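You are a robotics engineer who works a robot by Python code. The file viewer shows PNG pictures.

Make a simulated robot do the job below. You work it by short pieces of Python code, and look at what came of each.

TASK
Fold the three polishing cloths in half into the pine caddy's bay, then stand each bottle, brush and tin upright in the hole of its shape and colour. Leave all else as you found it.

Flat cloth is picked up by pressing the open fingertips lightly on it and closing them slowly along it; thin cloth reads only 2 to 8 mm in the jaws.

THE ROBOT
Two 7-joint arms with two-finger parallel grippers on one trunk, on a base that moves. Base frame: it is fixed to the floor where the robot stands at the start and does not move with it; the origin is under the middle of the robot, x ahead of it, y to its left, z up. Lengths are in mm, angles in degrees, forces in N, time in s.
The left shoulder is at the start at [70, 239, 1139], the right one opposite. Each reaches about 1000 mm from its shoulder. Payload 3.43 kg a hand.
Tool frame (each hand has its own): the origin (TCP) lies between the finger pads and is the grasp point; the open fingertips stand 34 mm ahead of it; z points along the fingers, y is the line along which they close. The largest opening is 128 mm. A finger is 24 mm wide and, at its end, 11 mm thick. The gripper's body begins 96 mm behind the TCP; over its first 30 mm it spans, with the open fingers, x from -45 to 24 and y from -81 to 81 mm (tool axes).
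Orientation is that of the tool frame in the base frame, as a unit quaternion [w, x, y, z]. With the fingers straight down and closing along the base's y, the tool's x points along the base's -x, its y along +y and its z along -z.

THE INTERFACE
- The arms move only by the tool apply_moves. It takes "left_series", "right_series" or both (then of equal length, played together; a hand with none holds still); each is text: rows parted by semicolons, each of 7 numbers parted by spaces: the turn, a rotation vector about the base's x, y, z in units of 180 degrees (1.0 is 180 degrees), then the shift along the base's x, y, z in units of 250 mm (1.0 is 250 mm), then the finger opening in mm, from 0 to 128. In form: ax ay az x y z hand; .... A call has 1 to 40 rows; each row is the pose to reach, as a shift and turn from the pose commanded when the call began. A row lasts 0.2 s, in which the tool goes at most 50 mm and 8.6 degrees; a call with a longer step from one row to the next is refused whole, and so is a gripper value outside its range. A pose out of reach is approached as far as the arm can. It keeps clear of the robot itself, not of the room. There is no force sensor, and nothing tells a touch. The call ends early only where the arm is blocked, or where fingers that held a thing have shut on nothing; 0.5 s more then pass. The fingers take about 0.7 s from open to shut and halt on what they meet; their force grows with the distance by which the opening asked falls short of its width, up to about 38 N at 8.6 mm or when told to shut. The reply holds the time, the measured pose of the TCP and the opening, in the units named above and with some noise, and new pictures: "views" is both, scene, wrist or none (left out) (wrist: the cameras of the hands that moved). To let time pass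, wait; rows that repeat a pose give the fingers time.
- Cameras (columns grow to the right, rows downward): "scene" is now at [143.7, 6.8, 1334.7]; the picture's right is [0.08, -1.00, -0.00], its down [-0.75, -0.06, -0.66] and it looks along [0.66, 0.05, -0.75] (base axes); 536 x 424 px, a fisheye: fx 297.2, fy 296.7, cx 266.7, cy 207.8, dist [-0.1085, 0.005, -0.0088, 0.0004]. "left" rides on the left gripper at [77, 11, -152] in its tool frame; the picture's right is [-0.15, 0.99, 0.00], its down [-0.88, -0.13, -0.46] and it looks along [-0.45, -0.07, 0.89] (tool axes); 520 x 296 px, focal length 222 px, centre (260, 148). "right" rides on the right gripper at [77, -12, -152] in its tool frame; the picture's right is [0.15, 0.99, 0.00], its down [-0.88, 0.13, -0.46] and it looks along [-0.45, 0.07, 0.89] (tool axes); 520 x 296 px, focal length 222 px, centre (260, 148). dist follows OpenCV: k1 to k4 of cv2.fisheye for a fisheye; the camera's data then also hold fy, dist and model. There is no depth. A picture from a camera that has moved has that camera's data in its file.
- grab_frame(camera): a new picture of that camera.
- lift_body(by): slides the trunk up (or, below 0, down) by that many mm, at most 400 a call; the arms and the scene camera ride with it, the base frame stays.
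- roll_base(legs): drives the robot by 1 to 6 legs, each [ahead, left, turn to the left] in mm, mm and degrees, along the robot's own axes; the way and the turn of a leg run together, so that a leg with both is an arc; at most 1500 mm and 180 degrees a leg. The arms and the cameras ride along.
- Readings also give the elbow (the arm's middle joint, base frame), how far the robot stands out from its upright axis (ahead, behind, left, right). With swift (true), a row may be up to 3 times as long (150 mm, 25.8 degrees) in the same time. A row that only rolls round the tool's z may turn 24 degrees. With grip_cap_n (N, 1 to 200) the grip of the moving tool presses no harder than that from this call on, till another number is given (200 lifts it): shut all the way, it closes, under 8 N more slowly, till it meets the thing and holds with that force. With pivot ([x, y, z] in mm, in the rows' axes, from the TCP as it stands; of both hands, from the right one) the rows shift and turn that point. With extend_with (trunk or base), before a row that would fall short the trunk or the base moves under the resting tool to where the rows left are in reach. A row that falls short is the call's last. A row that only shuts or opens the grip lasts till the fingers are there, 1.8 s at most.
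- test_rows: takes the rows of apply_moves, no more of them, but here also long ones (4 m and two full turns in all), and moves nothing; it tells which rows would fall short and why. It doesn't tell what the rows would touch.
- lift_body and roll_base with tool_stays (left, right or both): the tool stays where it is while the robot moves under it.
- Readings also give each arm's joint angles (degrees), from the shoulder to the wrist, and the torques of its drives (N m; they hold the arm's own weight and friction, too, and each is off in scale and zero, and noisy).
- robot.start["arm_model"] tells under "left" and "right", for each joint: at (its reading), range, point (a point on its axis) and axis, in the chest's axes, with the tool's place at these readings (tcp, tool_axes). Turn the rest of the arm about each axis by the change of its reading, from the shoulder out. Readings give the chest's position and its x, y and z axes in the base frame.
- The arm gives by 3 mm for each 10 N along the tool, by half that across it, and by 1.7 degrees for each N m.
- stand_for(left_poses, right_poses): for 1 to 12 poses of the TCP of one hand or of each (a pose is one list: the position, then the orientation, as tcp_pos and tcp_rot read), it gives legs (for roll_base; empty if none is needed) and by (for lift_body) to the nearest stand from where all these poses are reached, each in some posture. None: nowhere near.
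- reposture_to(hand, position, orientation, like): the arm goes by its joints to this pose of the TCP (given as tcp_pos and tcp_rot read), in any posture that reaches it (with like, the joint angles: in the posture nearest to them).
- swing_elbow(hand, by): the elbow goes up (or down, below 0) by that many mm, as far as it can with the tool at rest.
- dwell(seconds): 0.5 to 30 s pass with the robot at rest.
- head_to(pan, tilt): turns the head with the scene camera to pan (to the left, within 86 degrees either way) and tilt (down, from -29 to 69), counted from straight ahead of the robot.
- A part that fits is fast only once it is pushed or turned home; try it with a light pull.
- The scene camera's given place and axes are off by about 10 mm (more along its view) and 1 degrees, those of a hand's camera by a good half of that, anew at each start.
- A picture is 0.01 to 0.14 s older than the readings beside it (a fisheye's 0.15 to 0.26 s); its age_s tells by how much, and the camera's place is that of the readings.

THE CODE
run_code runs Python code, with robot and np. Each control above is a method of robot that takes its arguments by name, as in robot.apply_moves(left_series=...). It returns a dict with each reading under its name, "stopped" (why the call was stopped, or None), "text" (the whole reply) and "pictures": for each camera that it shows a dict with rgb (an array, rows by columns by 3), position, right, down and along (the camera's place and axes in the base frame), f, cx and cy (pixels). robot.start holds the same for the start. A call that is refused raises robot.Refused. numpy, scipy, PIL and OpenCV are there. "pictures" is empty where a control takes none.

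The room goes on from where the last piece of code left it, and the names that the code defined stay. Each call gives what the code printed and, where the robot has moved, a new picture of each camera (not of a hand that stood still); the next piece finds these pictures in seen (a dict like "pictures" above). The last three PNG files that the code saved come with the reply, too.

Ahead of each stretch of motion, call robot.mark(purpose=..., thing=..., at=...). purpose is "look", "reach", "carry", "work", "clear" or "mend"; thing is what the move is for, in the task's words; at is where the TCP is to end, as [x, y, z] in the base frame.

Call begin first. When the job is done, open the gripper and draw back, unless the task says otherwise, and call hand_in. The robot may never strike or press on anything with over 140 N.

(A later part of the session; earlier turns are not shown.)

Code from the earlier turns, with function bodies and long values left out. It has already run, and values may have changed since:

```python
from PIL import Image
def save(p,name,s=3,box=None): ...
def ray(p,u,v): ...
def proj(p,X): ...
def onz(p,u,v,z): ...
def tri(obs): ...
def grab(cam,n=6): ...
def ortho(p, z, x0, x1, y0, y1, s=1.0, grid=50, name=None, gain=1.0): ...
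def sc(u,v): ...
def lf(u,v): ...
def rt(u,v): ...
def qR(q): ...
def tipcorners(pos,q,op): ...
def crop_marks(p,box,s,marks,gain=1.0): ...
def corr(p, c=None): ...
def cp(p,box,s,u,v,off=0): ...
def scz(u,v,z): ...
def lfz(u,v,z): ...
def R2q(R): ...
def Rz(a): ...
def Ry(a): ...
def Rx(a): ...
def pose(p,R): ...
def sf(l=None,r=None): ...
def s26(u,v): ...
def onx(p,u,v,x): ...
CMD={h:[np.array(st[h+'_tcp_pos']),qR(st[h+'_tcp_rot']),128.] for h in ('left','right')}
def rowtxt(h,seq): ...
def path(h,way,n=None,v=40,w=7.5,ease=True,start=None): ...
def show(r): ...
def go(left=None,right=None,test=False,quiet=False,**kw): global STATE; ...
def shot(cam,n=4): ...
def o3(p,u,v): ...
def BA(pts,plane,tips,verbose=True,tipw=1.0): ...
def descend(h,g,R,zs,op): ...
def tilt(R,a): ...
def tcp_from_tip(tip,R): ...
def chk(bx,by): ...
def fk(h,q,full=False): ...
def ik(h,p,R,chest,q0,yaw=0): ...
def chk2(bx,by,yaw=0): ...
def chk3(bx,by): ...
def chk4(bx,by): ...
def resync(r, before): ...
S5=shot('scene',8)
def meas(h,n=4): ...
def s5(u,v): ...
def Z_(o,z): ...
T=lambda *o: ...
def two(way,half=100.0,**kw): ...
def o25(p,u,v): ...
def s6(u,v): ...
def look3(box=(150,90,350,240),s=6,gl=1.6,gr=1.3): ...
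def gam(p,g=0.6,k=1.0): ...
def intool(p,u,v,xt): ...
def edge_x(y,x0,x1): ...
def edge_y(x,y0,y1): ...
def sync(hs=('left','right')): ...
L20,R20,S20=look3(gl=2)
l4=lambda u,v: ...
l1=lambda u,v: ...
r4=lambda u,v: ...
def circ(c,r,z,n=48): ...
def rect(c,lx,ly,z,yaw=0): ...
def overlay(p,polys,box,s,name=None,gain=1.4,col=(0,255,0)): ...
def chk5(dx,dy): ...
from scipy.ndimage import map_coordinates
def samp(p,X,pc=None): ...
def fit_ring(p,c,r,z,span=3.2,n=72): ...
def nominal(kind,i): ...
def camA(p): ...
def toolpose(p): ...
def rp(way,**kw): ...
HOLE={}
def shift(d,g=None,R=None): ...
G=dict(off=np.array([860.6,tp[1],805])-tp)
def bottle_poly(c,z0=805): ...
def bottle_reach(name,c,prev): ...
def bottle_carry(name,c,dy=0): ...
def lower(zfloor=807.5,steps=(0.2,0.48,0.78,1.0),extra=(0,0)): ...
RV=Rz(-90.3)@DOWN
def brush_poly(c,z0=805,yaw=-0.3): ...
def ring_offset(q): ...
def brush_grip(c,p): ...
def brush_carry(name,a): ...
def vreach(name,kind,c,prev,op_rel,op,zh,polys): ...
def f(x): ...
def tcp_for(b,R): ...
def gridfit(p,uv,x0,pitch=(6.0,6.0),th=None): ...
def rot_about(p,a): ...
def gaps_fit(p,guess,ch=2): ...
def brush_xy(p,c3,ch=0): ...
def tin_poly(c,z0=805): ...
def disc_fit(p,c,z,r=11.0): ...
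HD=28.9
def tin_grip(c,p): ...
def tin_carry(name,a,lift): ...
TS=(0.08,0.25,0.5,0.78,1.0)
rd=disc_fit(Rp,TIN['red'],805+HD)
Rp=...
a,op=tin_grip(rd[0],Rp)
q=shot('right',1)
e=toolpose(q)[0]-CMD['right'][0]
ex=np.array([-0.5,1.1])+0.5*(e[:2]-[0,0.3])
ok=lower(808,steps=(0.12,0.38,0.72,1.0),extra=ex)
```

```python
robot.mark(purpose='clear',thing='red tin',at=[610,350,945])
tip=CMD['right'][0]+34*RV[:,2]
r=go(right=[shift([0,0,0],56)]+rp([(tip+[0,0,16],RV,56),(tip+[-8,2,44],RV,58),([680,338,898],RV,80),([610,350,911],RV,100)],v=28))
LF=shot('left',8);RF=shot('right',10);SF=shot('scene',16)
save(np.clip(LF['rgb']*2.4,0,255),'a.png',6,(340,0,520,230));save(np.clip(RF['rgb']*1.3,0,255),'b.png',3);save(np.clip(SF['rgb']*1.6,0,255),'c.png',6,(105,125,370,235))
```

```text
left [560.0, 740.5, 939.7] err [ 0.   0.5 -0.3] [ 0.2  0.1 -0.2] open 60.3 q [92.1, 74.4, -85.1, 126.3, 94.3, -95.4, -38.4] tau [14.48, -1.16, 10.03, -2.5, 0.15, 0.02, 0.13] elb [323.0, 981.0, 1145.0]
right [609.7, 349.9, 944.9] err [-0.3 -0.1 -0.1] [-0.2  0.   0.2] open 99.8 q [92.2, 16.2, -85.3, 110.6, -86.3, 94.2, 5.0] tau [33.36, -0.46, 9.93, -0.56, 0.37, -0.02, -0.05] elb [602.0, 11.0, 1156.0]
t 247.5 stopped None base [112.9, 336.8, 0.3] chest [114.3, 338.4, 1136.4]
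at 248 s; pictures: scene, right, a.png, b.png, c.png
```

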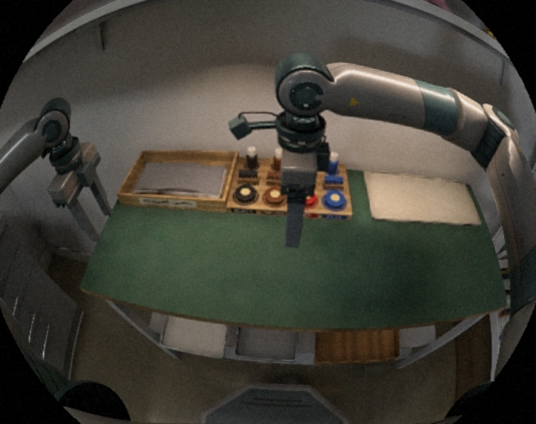

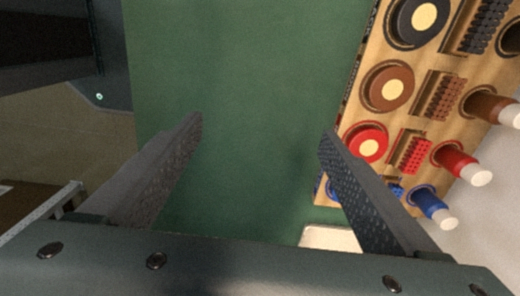

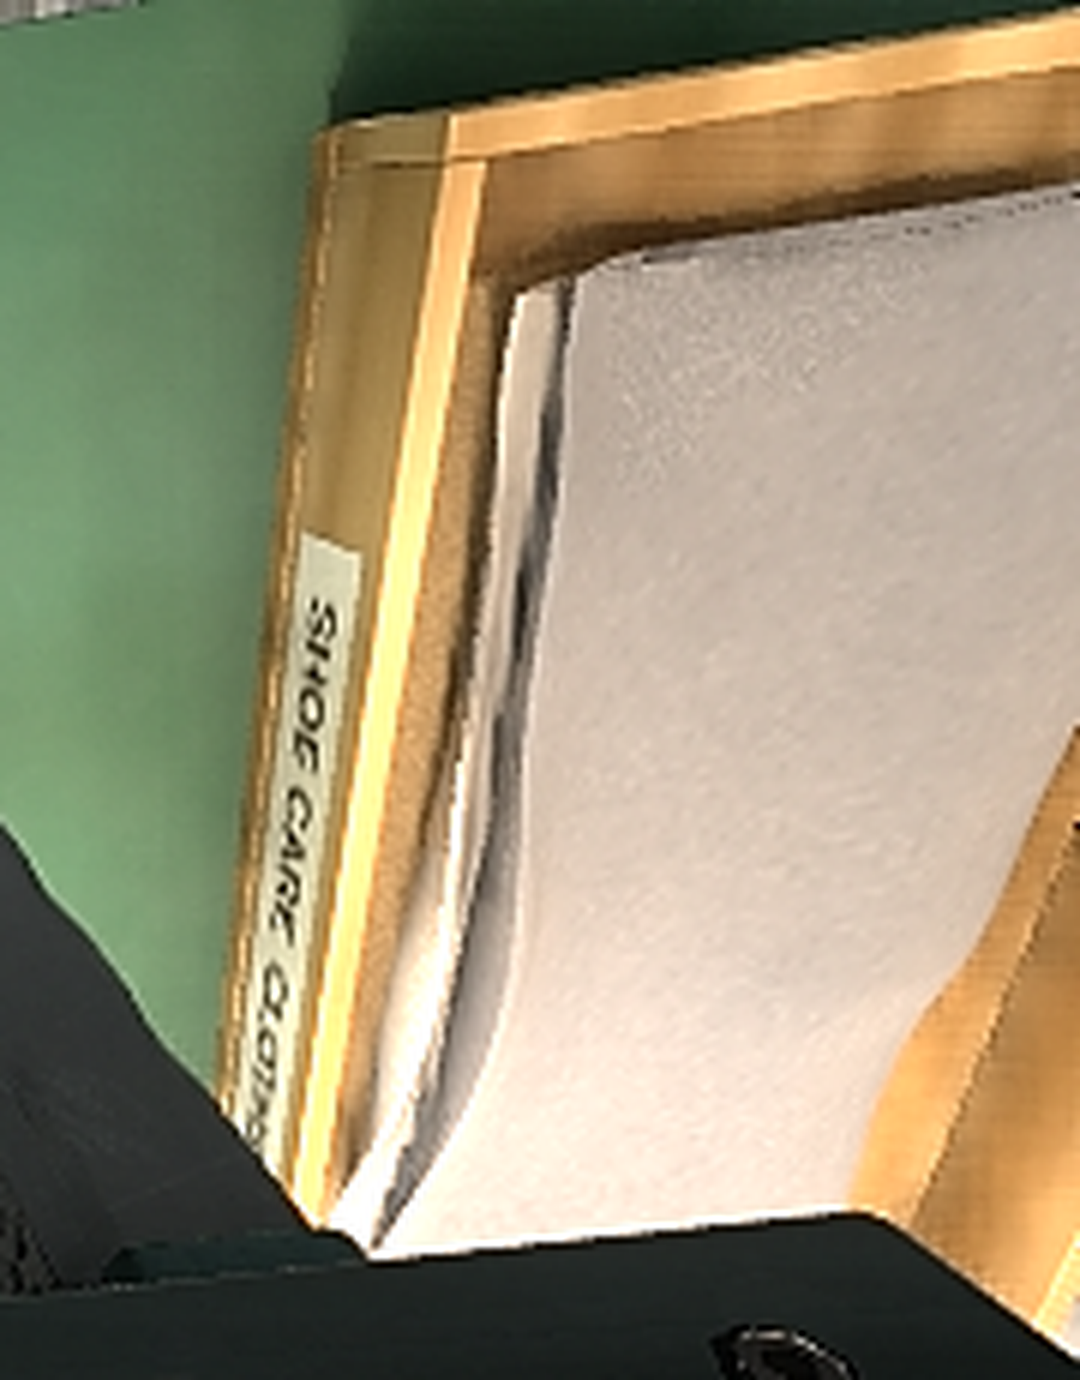

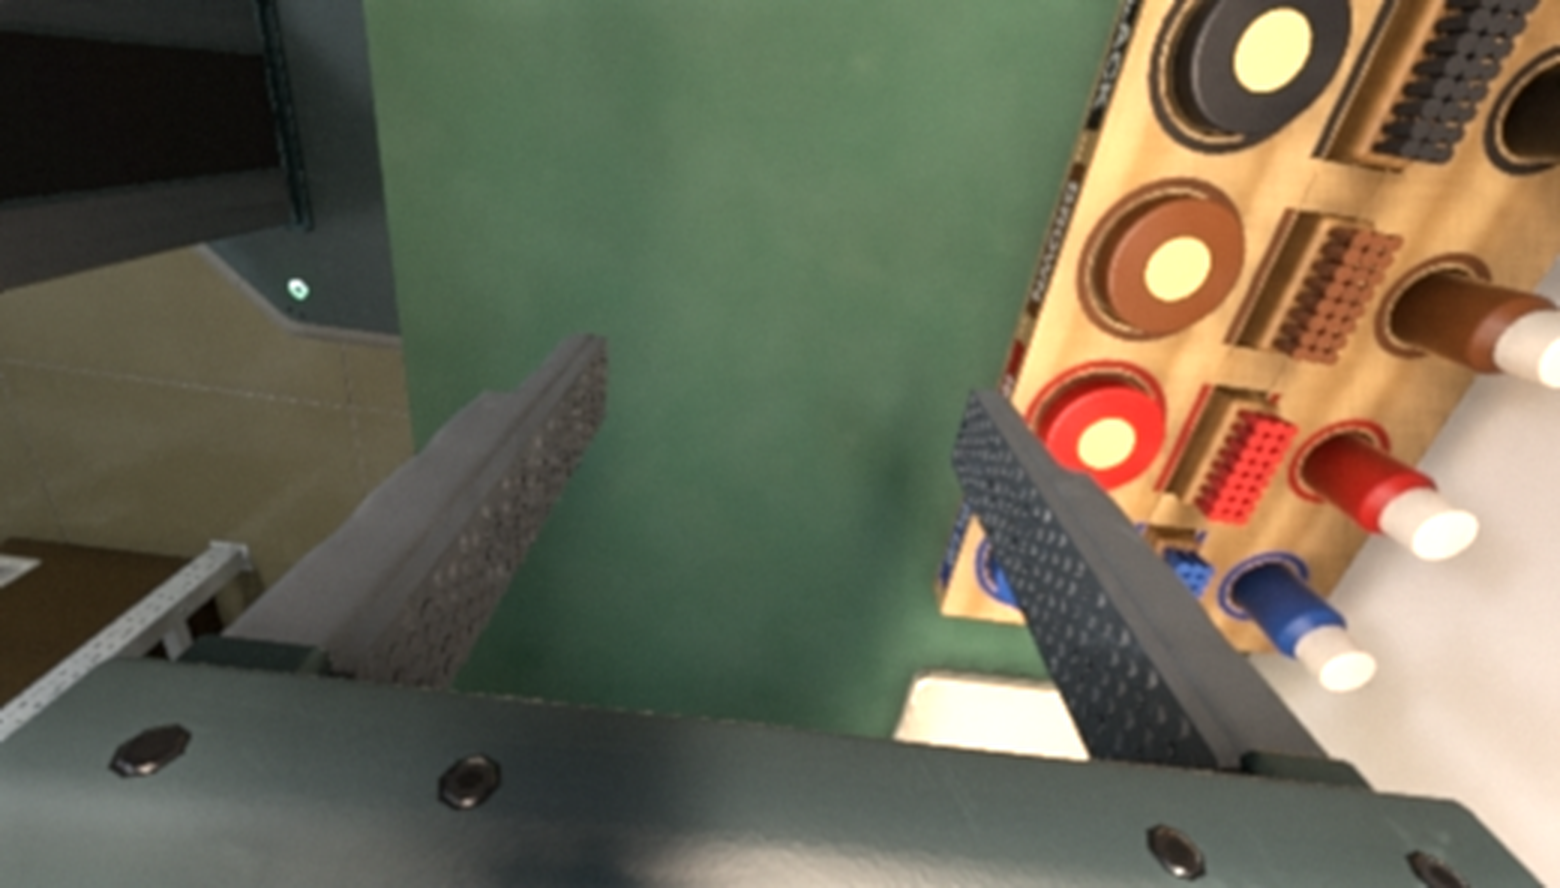

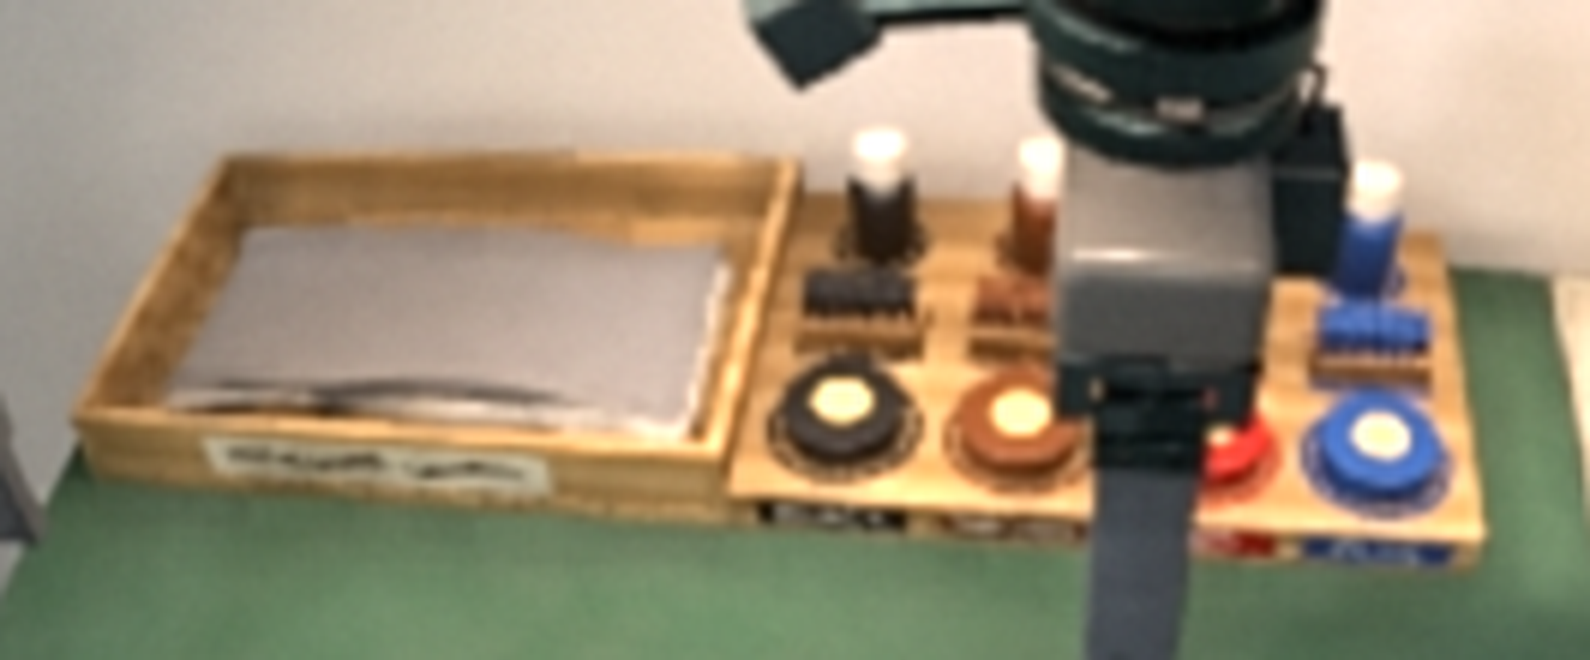

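```python
lfv=lambda u,v: cp(LF,(340,0),6,u,v); sfv=lambda u,v: cp(SF,(105,125),6,u,v)
for z in (815,822,830,838):
    print(z,'left cam',[Z_(lfv(u,v),z)[:2].tolist() for u,v in [(577,285),(530,760),(522,950),(480,1100)]],'| head',[Z_(sfv(u,v),z)[:2].tolist() for u,v in [(215,378),(400,376),(470,380),(560,398)]],'| right',[Z_(o25(R20,u,v),z)[:2].tolist() for u,v in [(680,30),(668,110),(655,175)]])
a=np.clip(gam(S5,0.6),0,255).astype(np.uint8)[0:70,400:536]; b=np.clip(gam(S20,0.6),0,255).astype(np.uint8)[0:70,400:536]
save(np.hstack([a,b]),'a.png',5)
print('heights of tin tops (disc radius if z is as seated):',[(k,disc_fit(RF,HOLE['tin',k]+[-0.5,1],808.9+HD)) for k in ('red','brown','black')])
```

```text
815 left cam [[757.4, 773.8], [766.8, 677.8], [774.0, 629.2], [771.8, 586.6]] | head [[768.0, 757.7], [773.9, 663.2], [773.3, 629.2], [765.1, 585.4]] | right [[754.9, 644.8], [754.8, 617.1], [753.3, 592.0]]
822 left cam [[752.5, 774.8], [761.7, 681.3], [768.7, 633.9], [766.6, 592.4]] | head [[761.1, 752.4], [767.0, 659.1], [766.4, 625.6], [758.3, 582.4]] | right [[752.8, 644.2], [752.7, 617.4], [751.2, 593.0]]
830 left cam [[746.9, 776.0], [755.8, 685.3], [762.6, 639.3], [760.6, 599.1]] | head [[753.3, 746.2], [759.1, 654.4], [758.5, 621.5], [750.5, 579.0]] | right [[750.4, 643.5], [750.3, 617.6], [748.9, 594.1]]
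838 left cam [[741.4, 777.2], [750.0, 689.3], [756.5, 644.8], [754.5, 605.8]] | head [[745.5, 740.1], [751.1, 649.8], [750.6, 617.3], [742.7, 575.5]] | right [[748.1, 642.8], [747.9, 617.9], [746.6, 595.2]]
heights of tin tops (disc radius if z is as seated): [('red', (array([748.4185745 , 319.34297759]), np.float64(11.56), 0.12)), ('brown', (array([748.23970216, 391.62696855]), np.float64(11.34), 0.09)), ('black', (array([749.88026009, 461.32721889]), np.float64(11.41), 0.09))]
at 248 s; pictures: a.png
```

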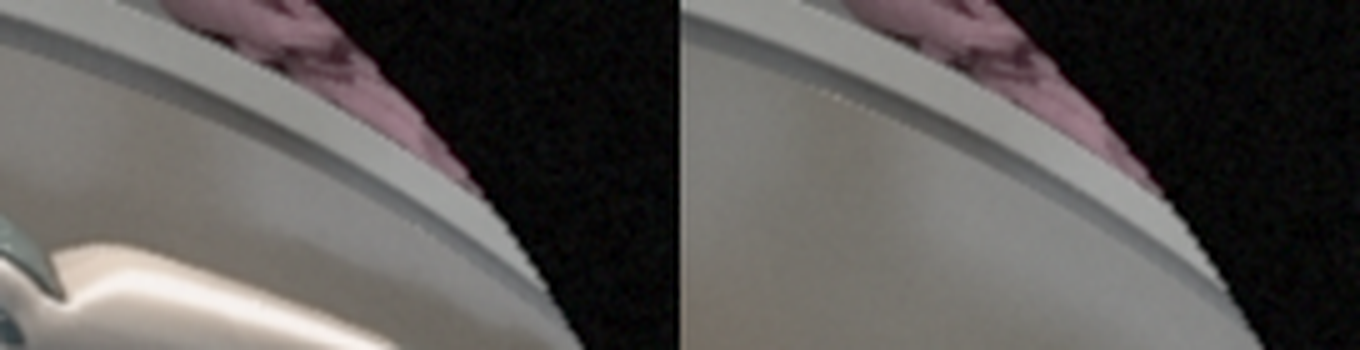

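```python
from scipy.ndimage import gaussian_filter, uniform_filter
def plane(p,z,xs,ys,dxy=(0,0)):
    XX_,YY=np.meshgrid(xs,ys,indexing='ij'); uv=proj(corr(p),np.stack([XX_+dxy[0],YY+dxy[1],np.full_like(XX_,z)],-1))
    g=np.log(p['rgb'].mean(2)+5); v=map_coordinates(g,[uv[...,1],uv[...,0]],order=3,mode='nearest')
    v=gaussian_filter(v,1.2)-gaussian_filter(v,5); return v/np.sqrt(gaussian_filter(v*v,6)+1e-5)
xs=np.arange(725,890,0.5); ys=np.arange(560,790,0.5); zs_=np.arange(805,852,1.)
def sweep(pa,pb,dxy=(0,0)):
    C_=[]
    for z in zs_:
        a=plane(pa,z,xs,ys); b=plane(pb,z,xs,ys,dxy)
        w=(16,60); C_.append(uniform_filter(a*b,w)/np.sqrt(uniform_filter(a*a,w)*uniform_filter(b*b,w)+1e-9))
    return np.array(C_)
def report(C_,yl):
    for y in yl:
        j=int((y-560)*2); print('y',y,' '.join('%d:%d(%.1f)'%(x,zs_[C_[:,int((x-725)*2),j].argmax()],C_[:,int((x-725)*2),j].max()) for x in (735,742,750,758,766,775,790,810,840,865)))
print('L20/R20'); report(sweep(L20,R20),(620,640,660))
print('L20/LF'); report(sweep(L20,LF,(0.4,-1.4)),(620,650,690,730,760))
save(np.clip(R20['rgb']*1.5,0,255),'a.png',7,(205,0,345,150)); save(np.clip(L20['rgb']*2.6,0,255),'b.png',6,(215,60,345,230))
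```

```text
L20/R20
y 620 735:835(0.8) 742:823(1.0) 750:822(0.8) 758:831(0.8) 766:823(0.6) 775:820(0.4) 790:831(0.3) 810:837(0.2) 840:827(0.2) 865:829(0.7)
y 640 735:838(0.8) 742:833(1.0) 750:831(0.9) 758:831(0.8) 766:824(0.5) 775:822(0.3) 790:811(0.3) 810:851(0.2) 840:822(0.1) 865:826(0.7)
y 660 735:813(0.7) 742:809(0.6) 750:836(0.8) 758:837(0.8) 766:824(0.2) 775:827(0.3) 790:833(0.2) 810:851(0.3) 840:851(0.2) 865:827(0.7)
L20/LF
y 620 735:812(0.5) 742:819(0.9) 750:829(0.5) 758:834(0.6) 766:817(0.6) 775:835(0.3) 790:822(0.2) 810:817(0.2) 840:847(0.2) 865:819(0.3)
y 650 735:849(0.6) 742:819(0.7) 750:829(0.7) 758:805(0.6) 766:805(0.3) 775:809(0.4) 790:849(0.1) 810:828(0.2) 840:825(0.2) 865:836(0.4)
y 690 735:813(0.7) 742:826(0.6) 750:831(0.6) 758:831(0.6) 766:809(0.3) 775:841(0.3) 790:825(0.2) 810:828(0.2) 840:824(0.2) 865:819(0.2)
y 730 735:845(0.7) 742:845(0.7) 750:829(0.6) 758:812(0.3) 766:830(0.1) 775:808(0.2) 790:830(0.2) 810:843(0.1) 840:808(0.3) 865:818(0.1)
y 760 735:843(0.8) 742:822(0.9) 750:817(0.4) 758:841(0.2) 766:822(0.2) 775:837(0.1) 790:851(0.3) 810:842(0.1) 840:845(0.2) 865:807(0.1)
at 248 s; pictures: a.png, b.png
```

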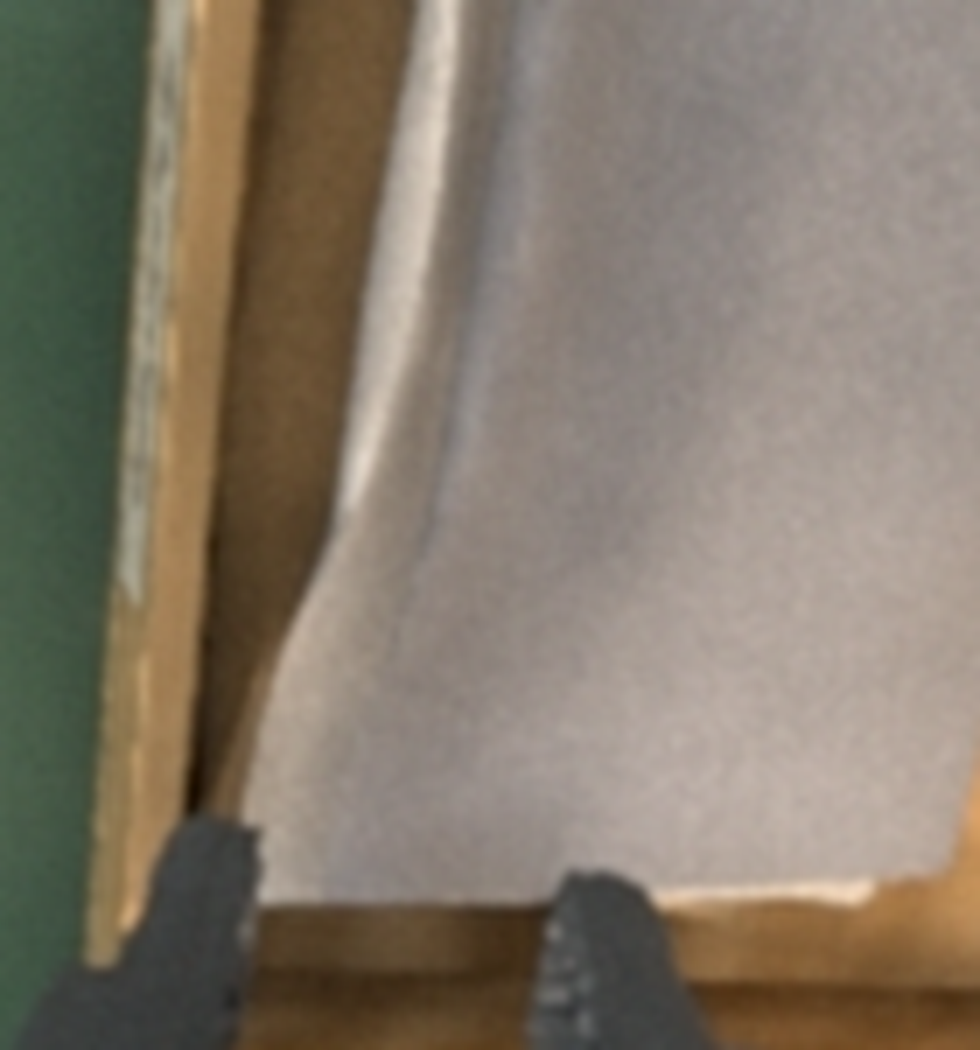

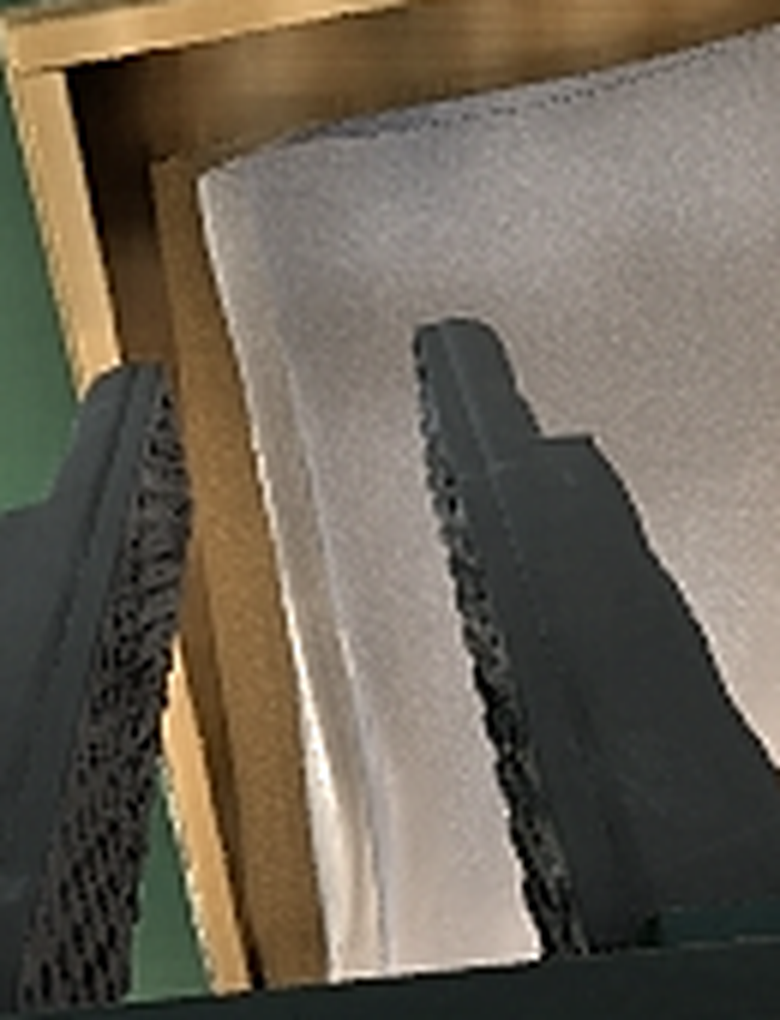

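Request:
hand_in()

```text
Handed in.
```

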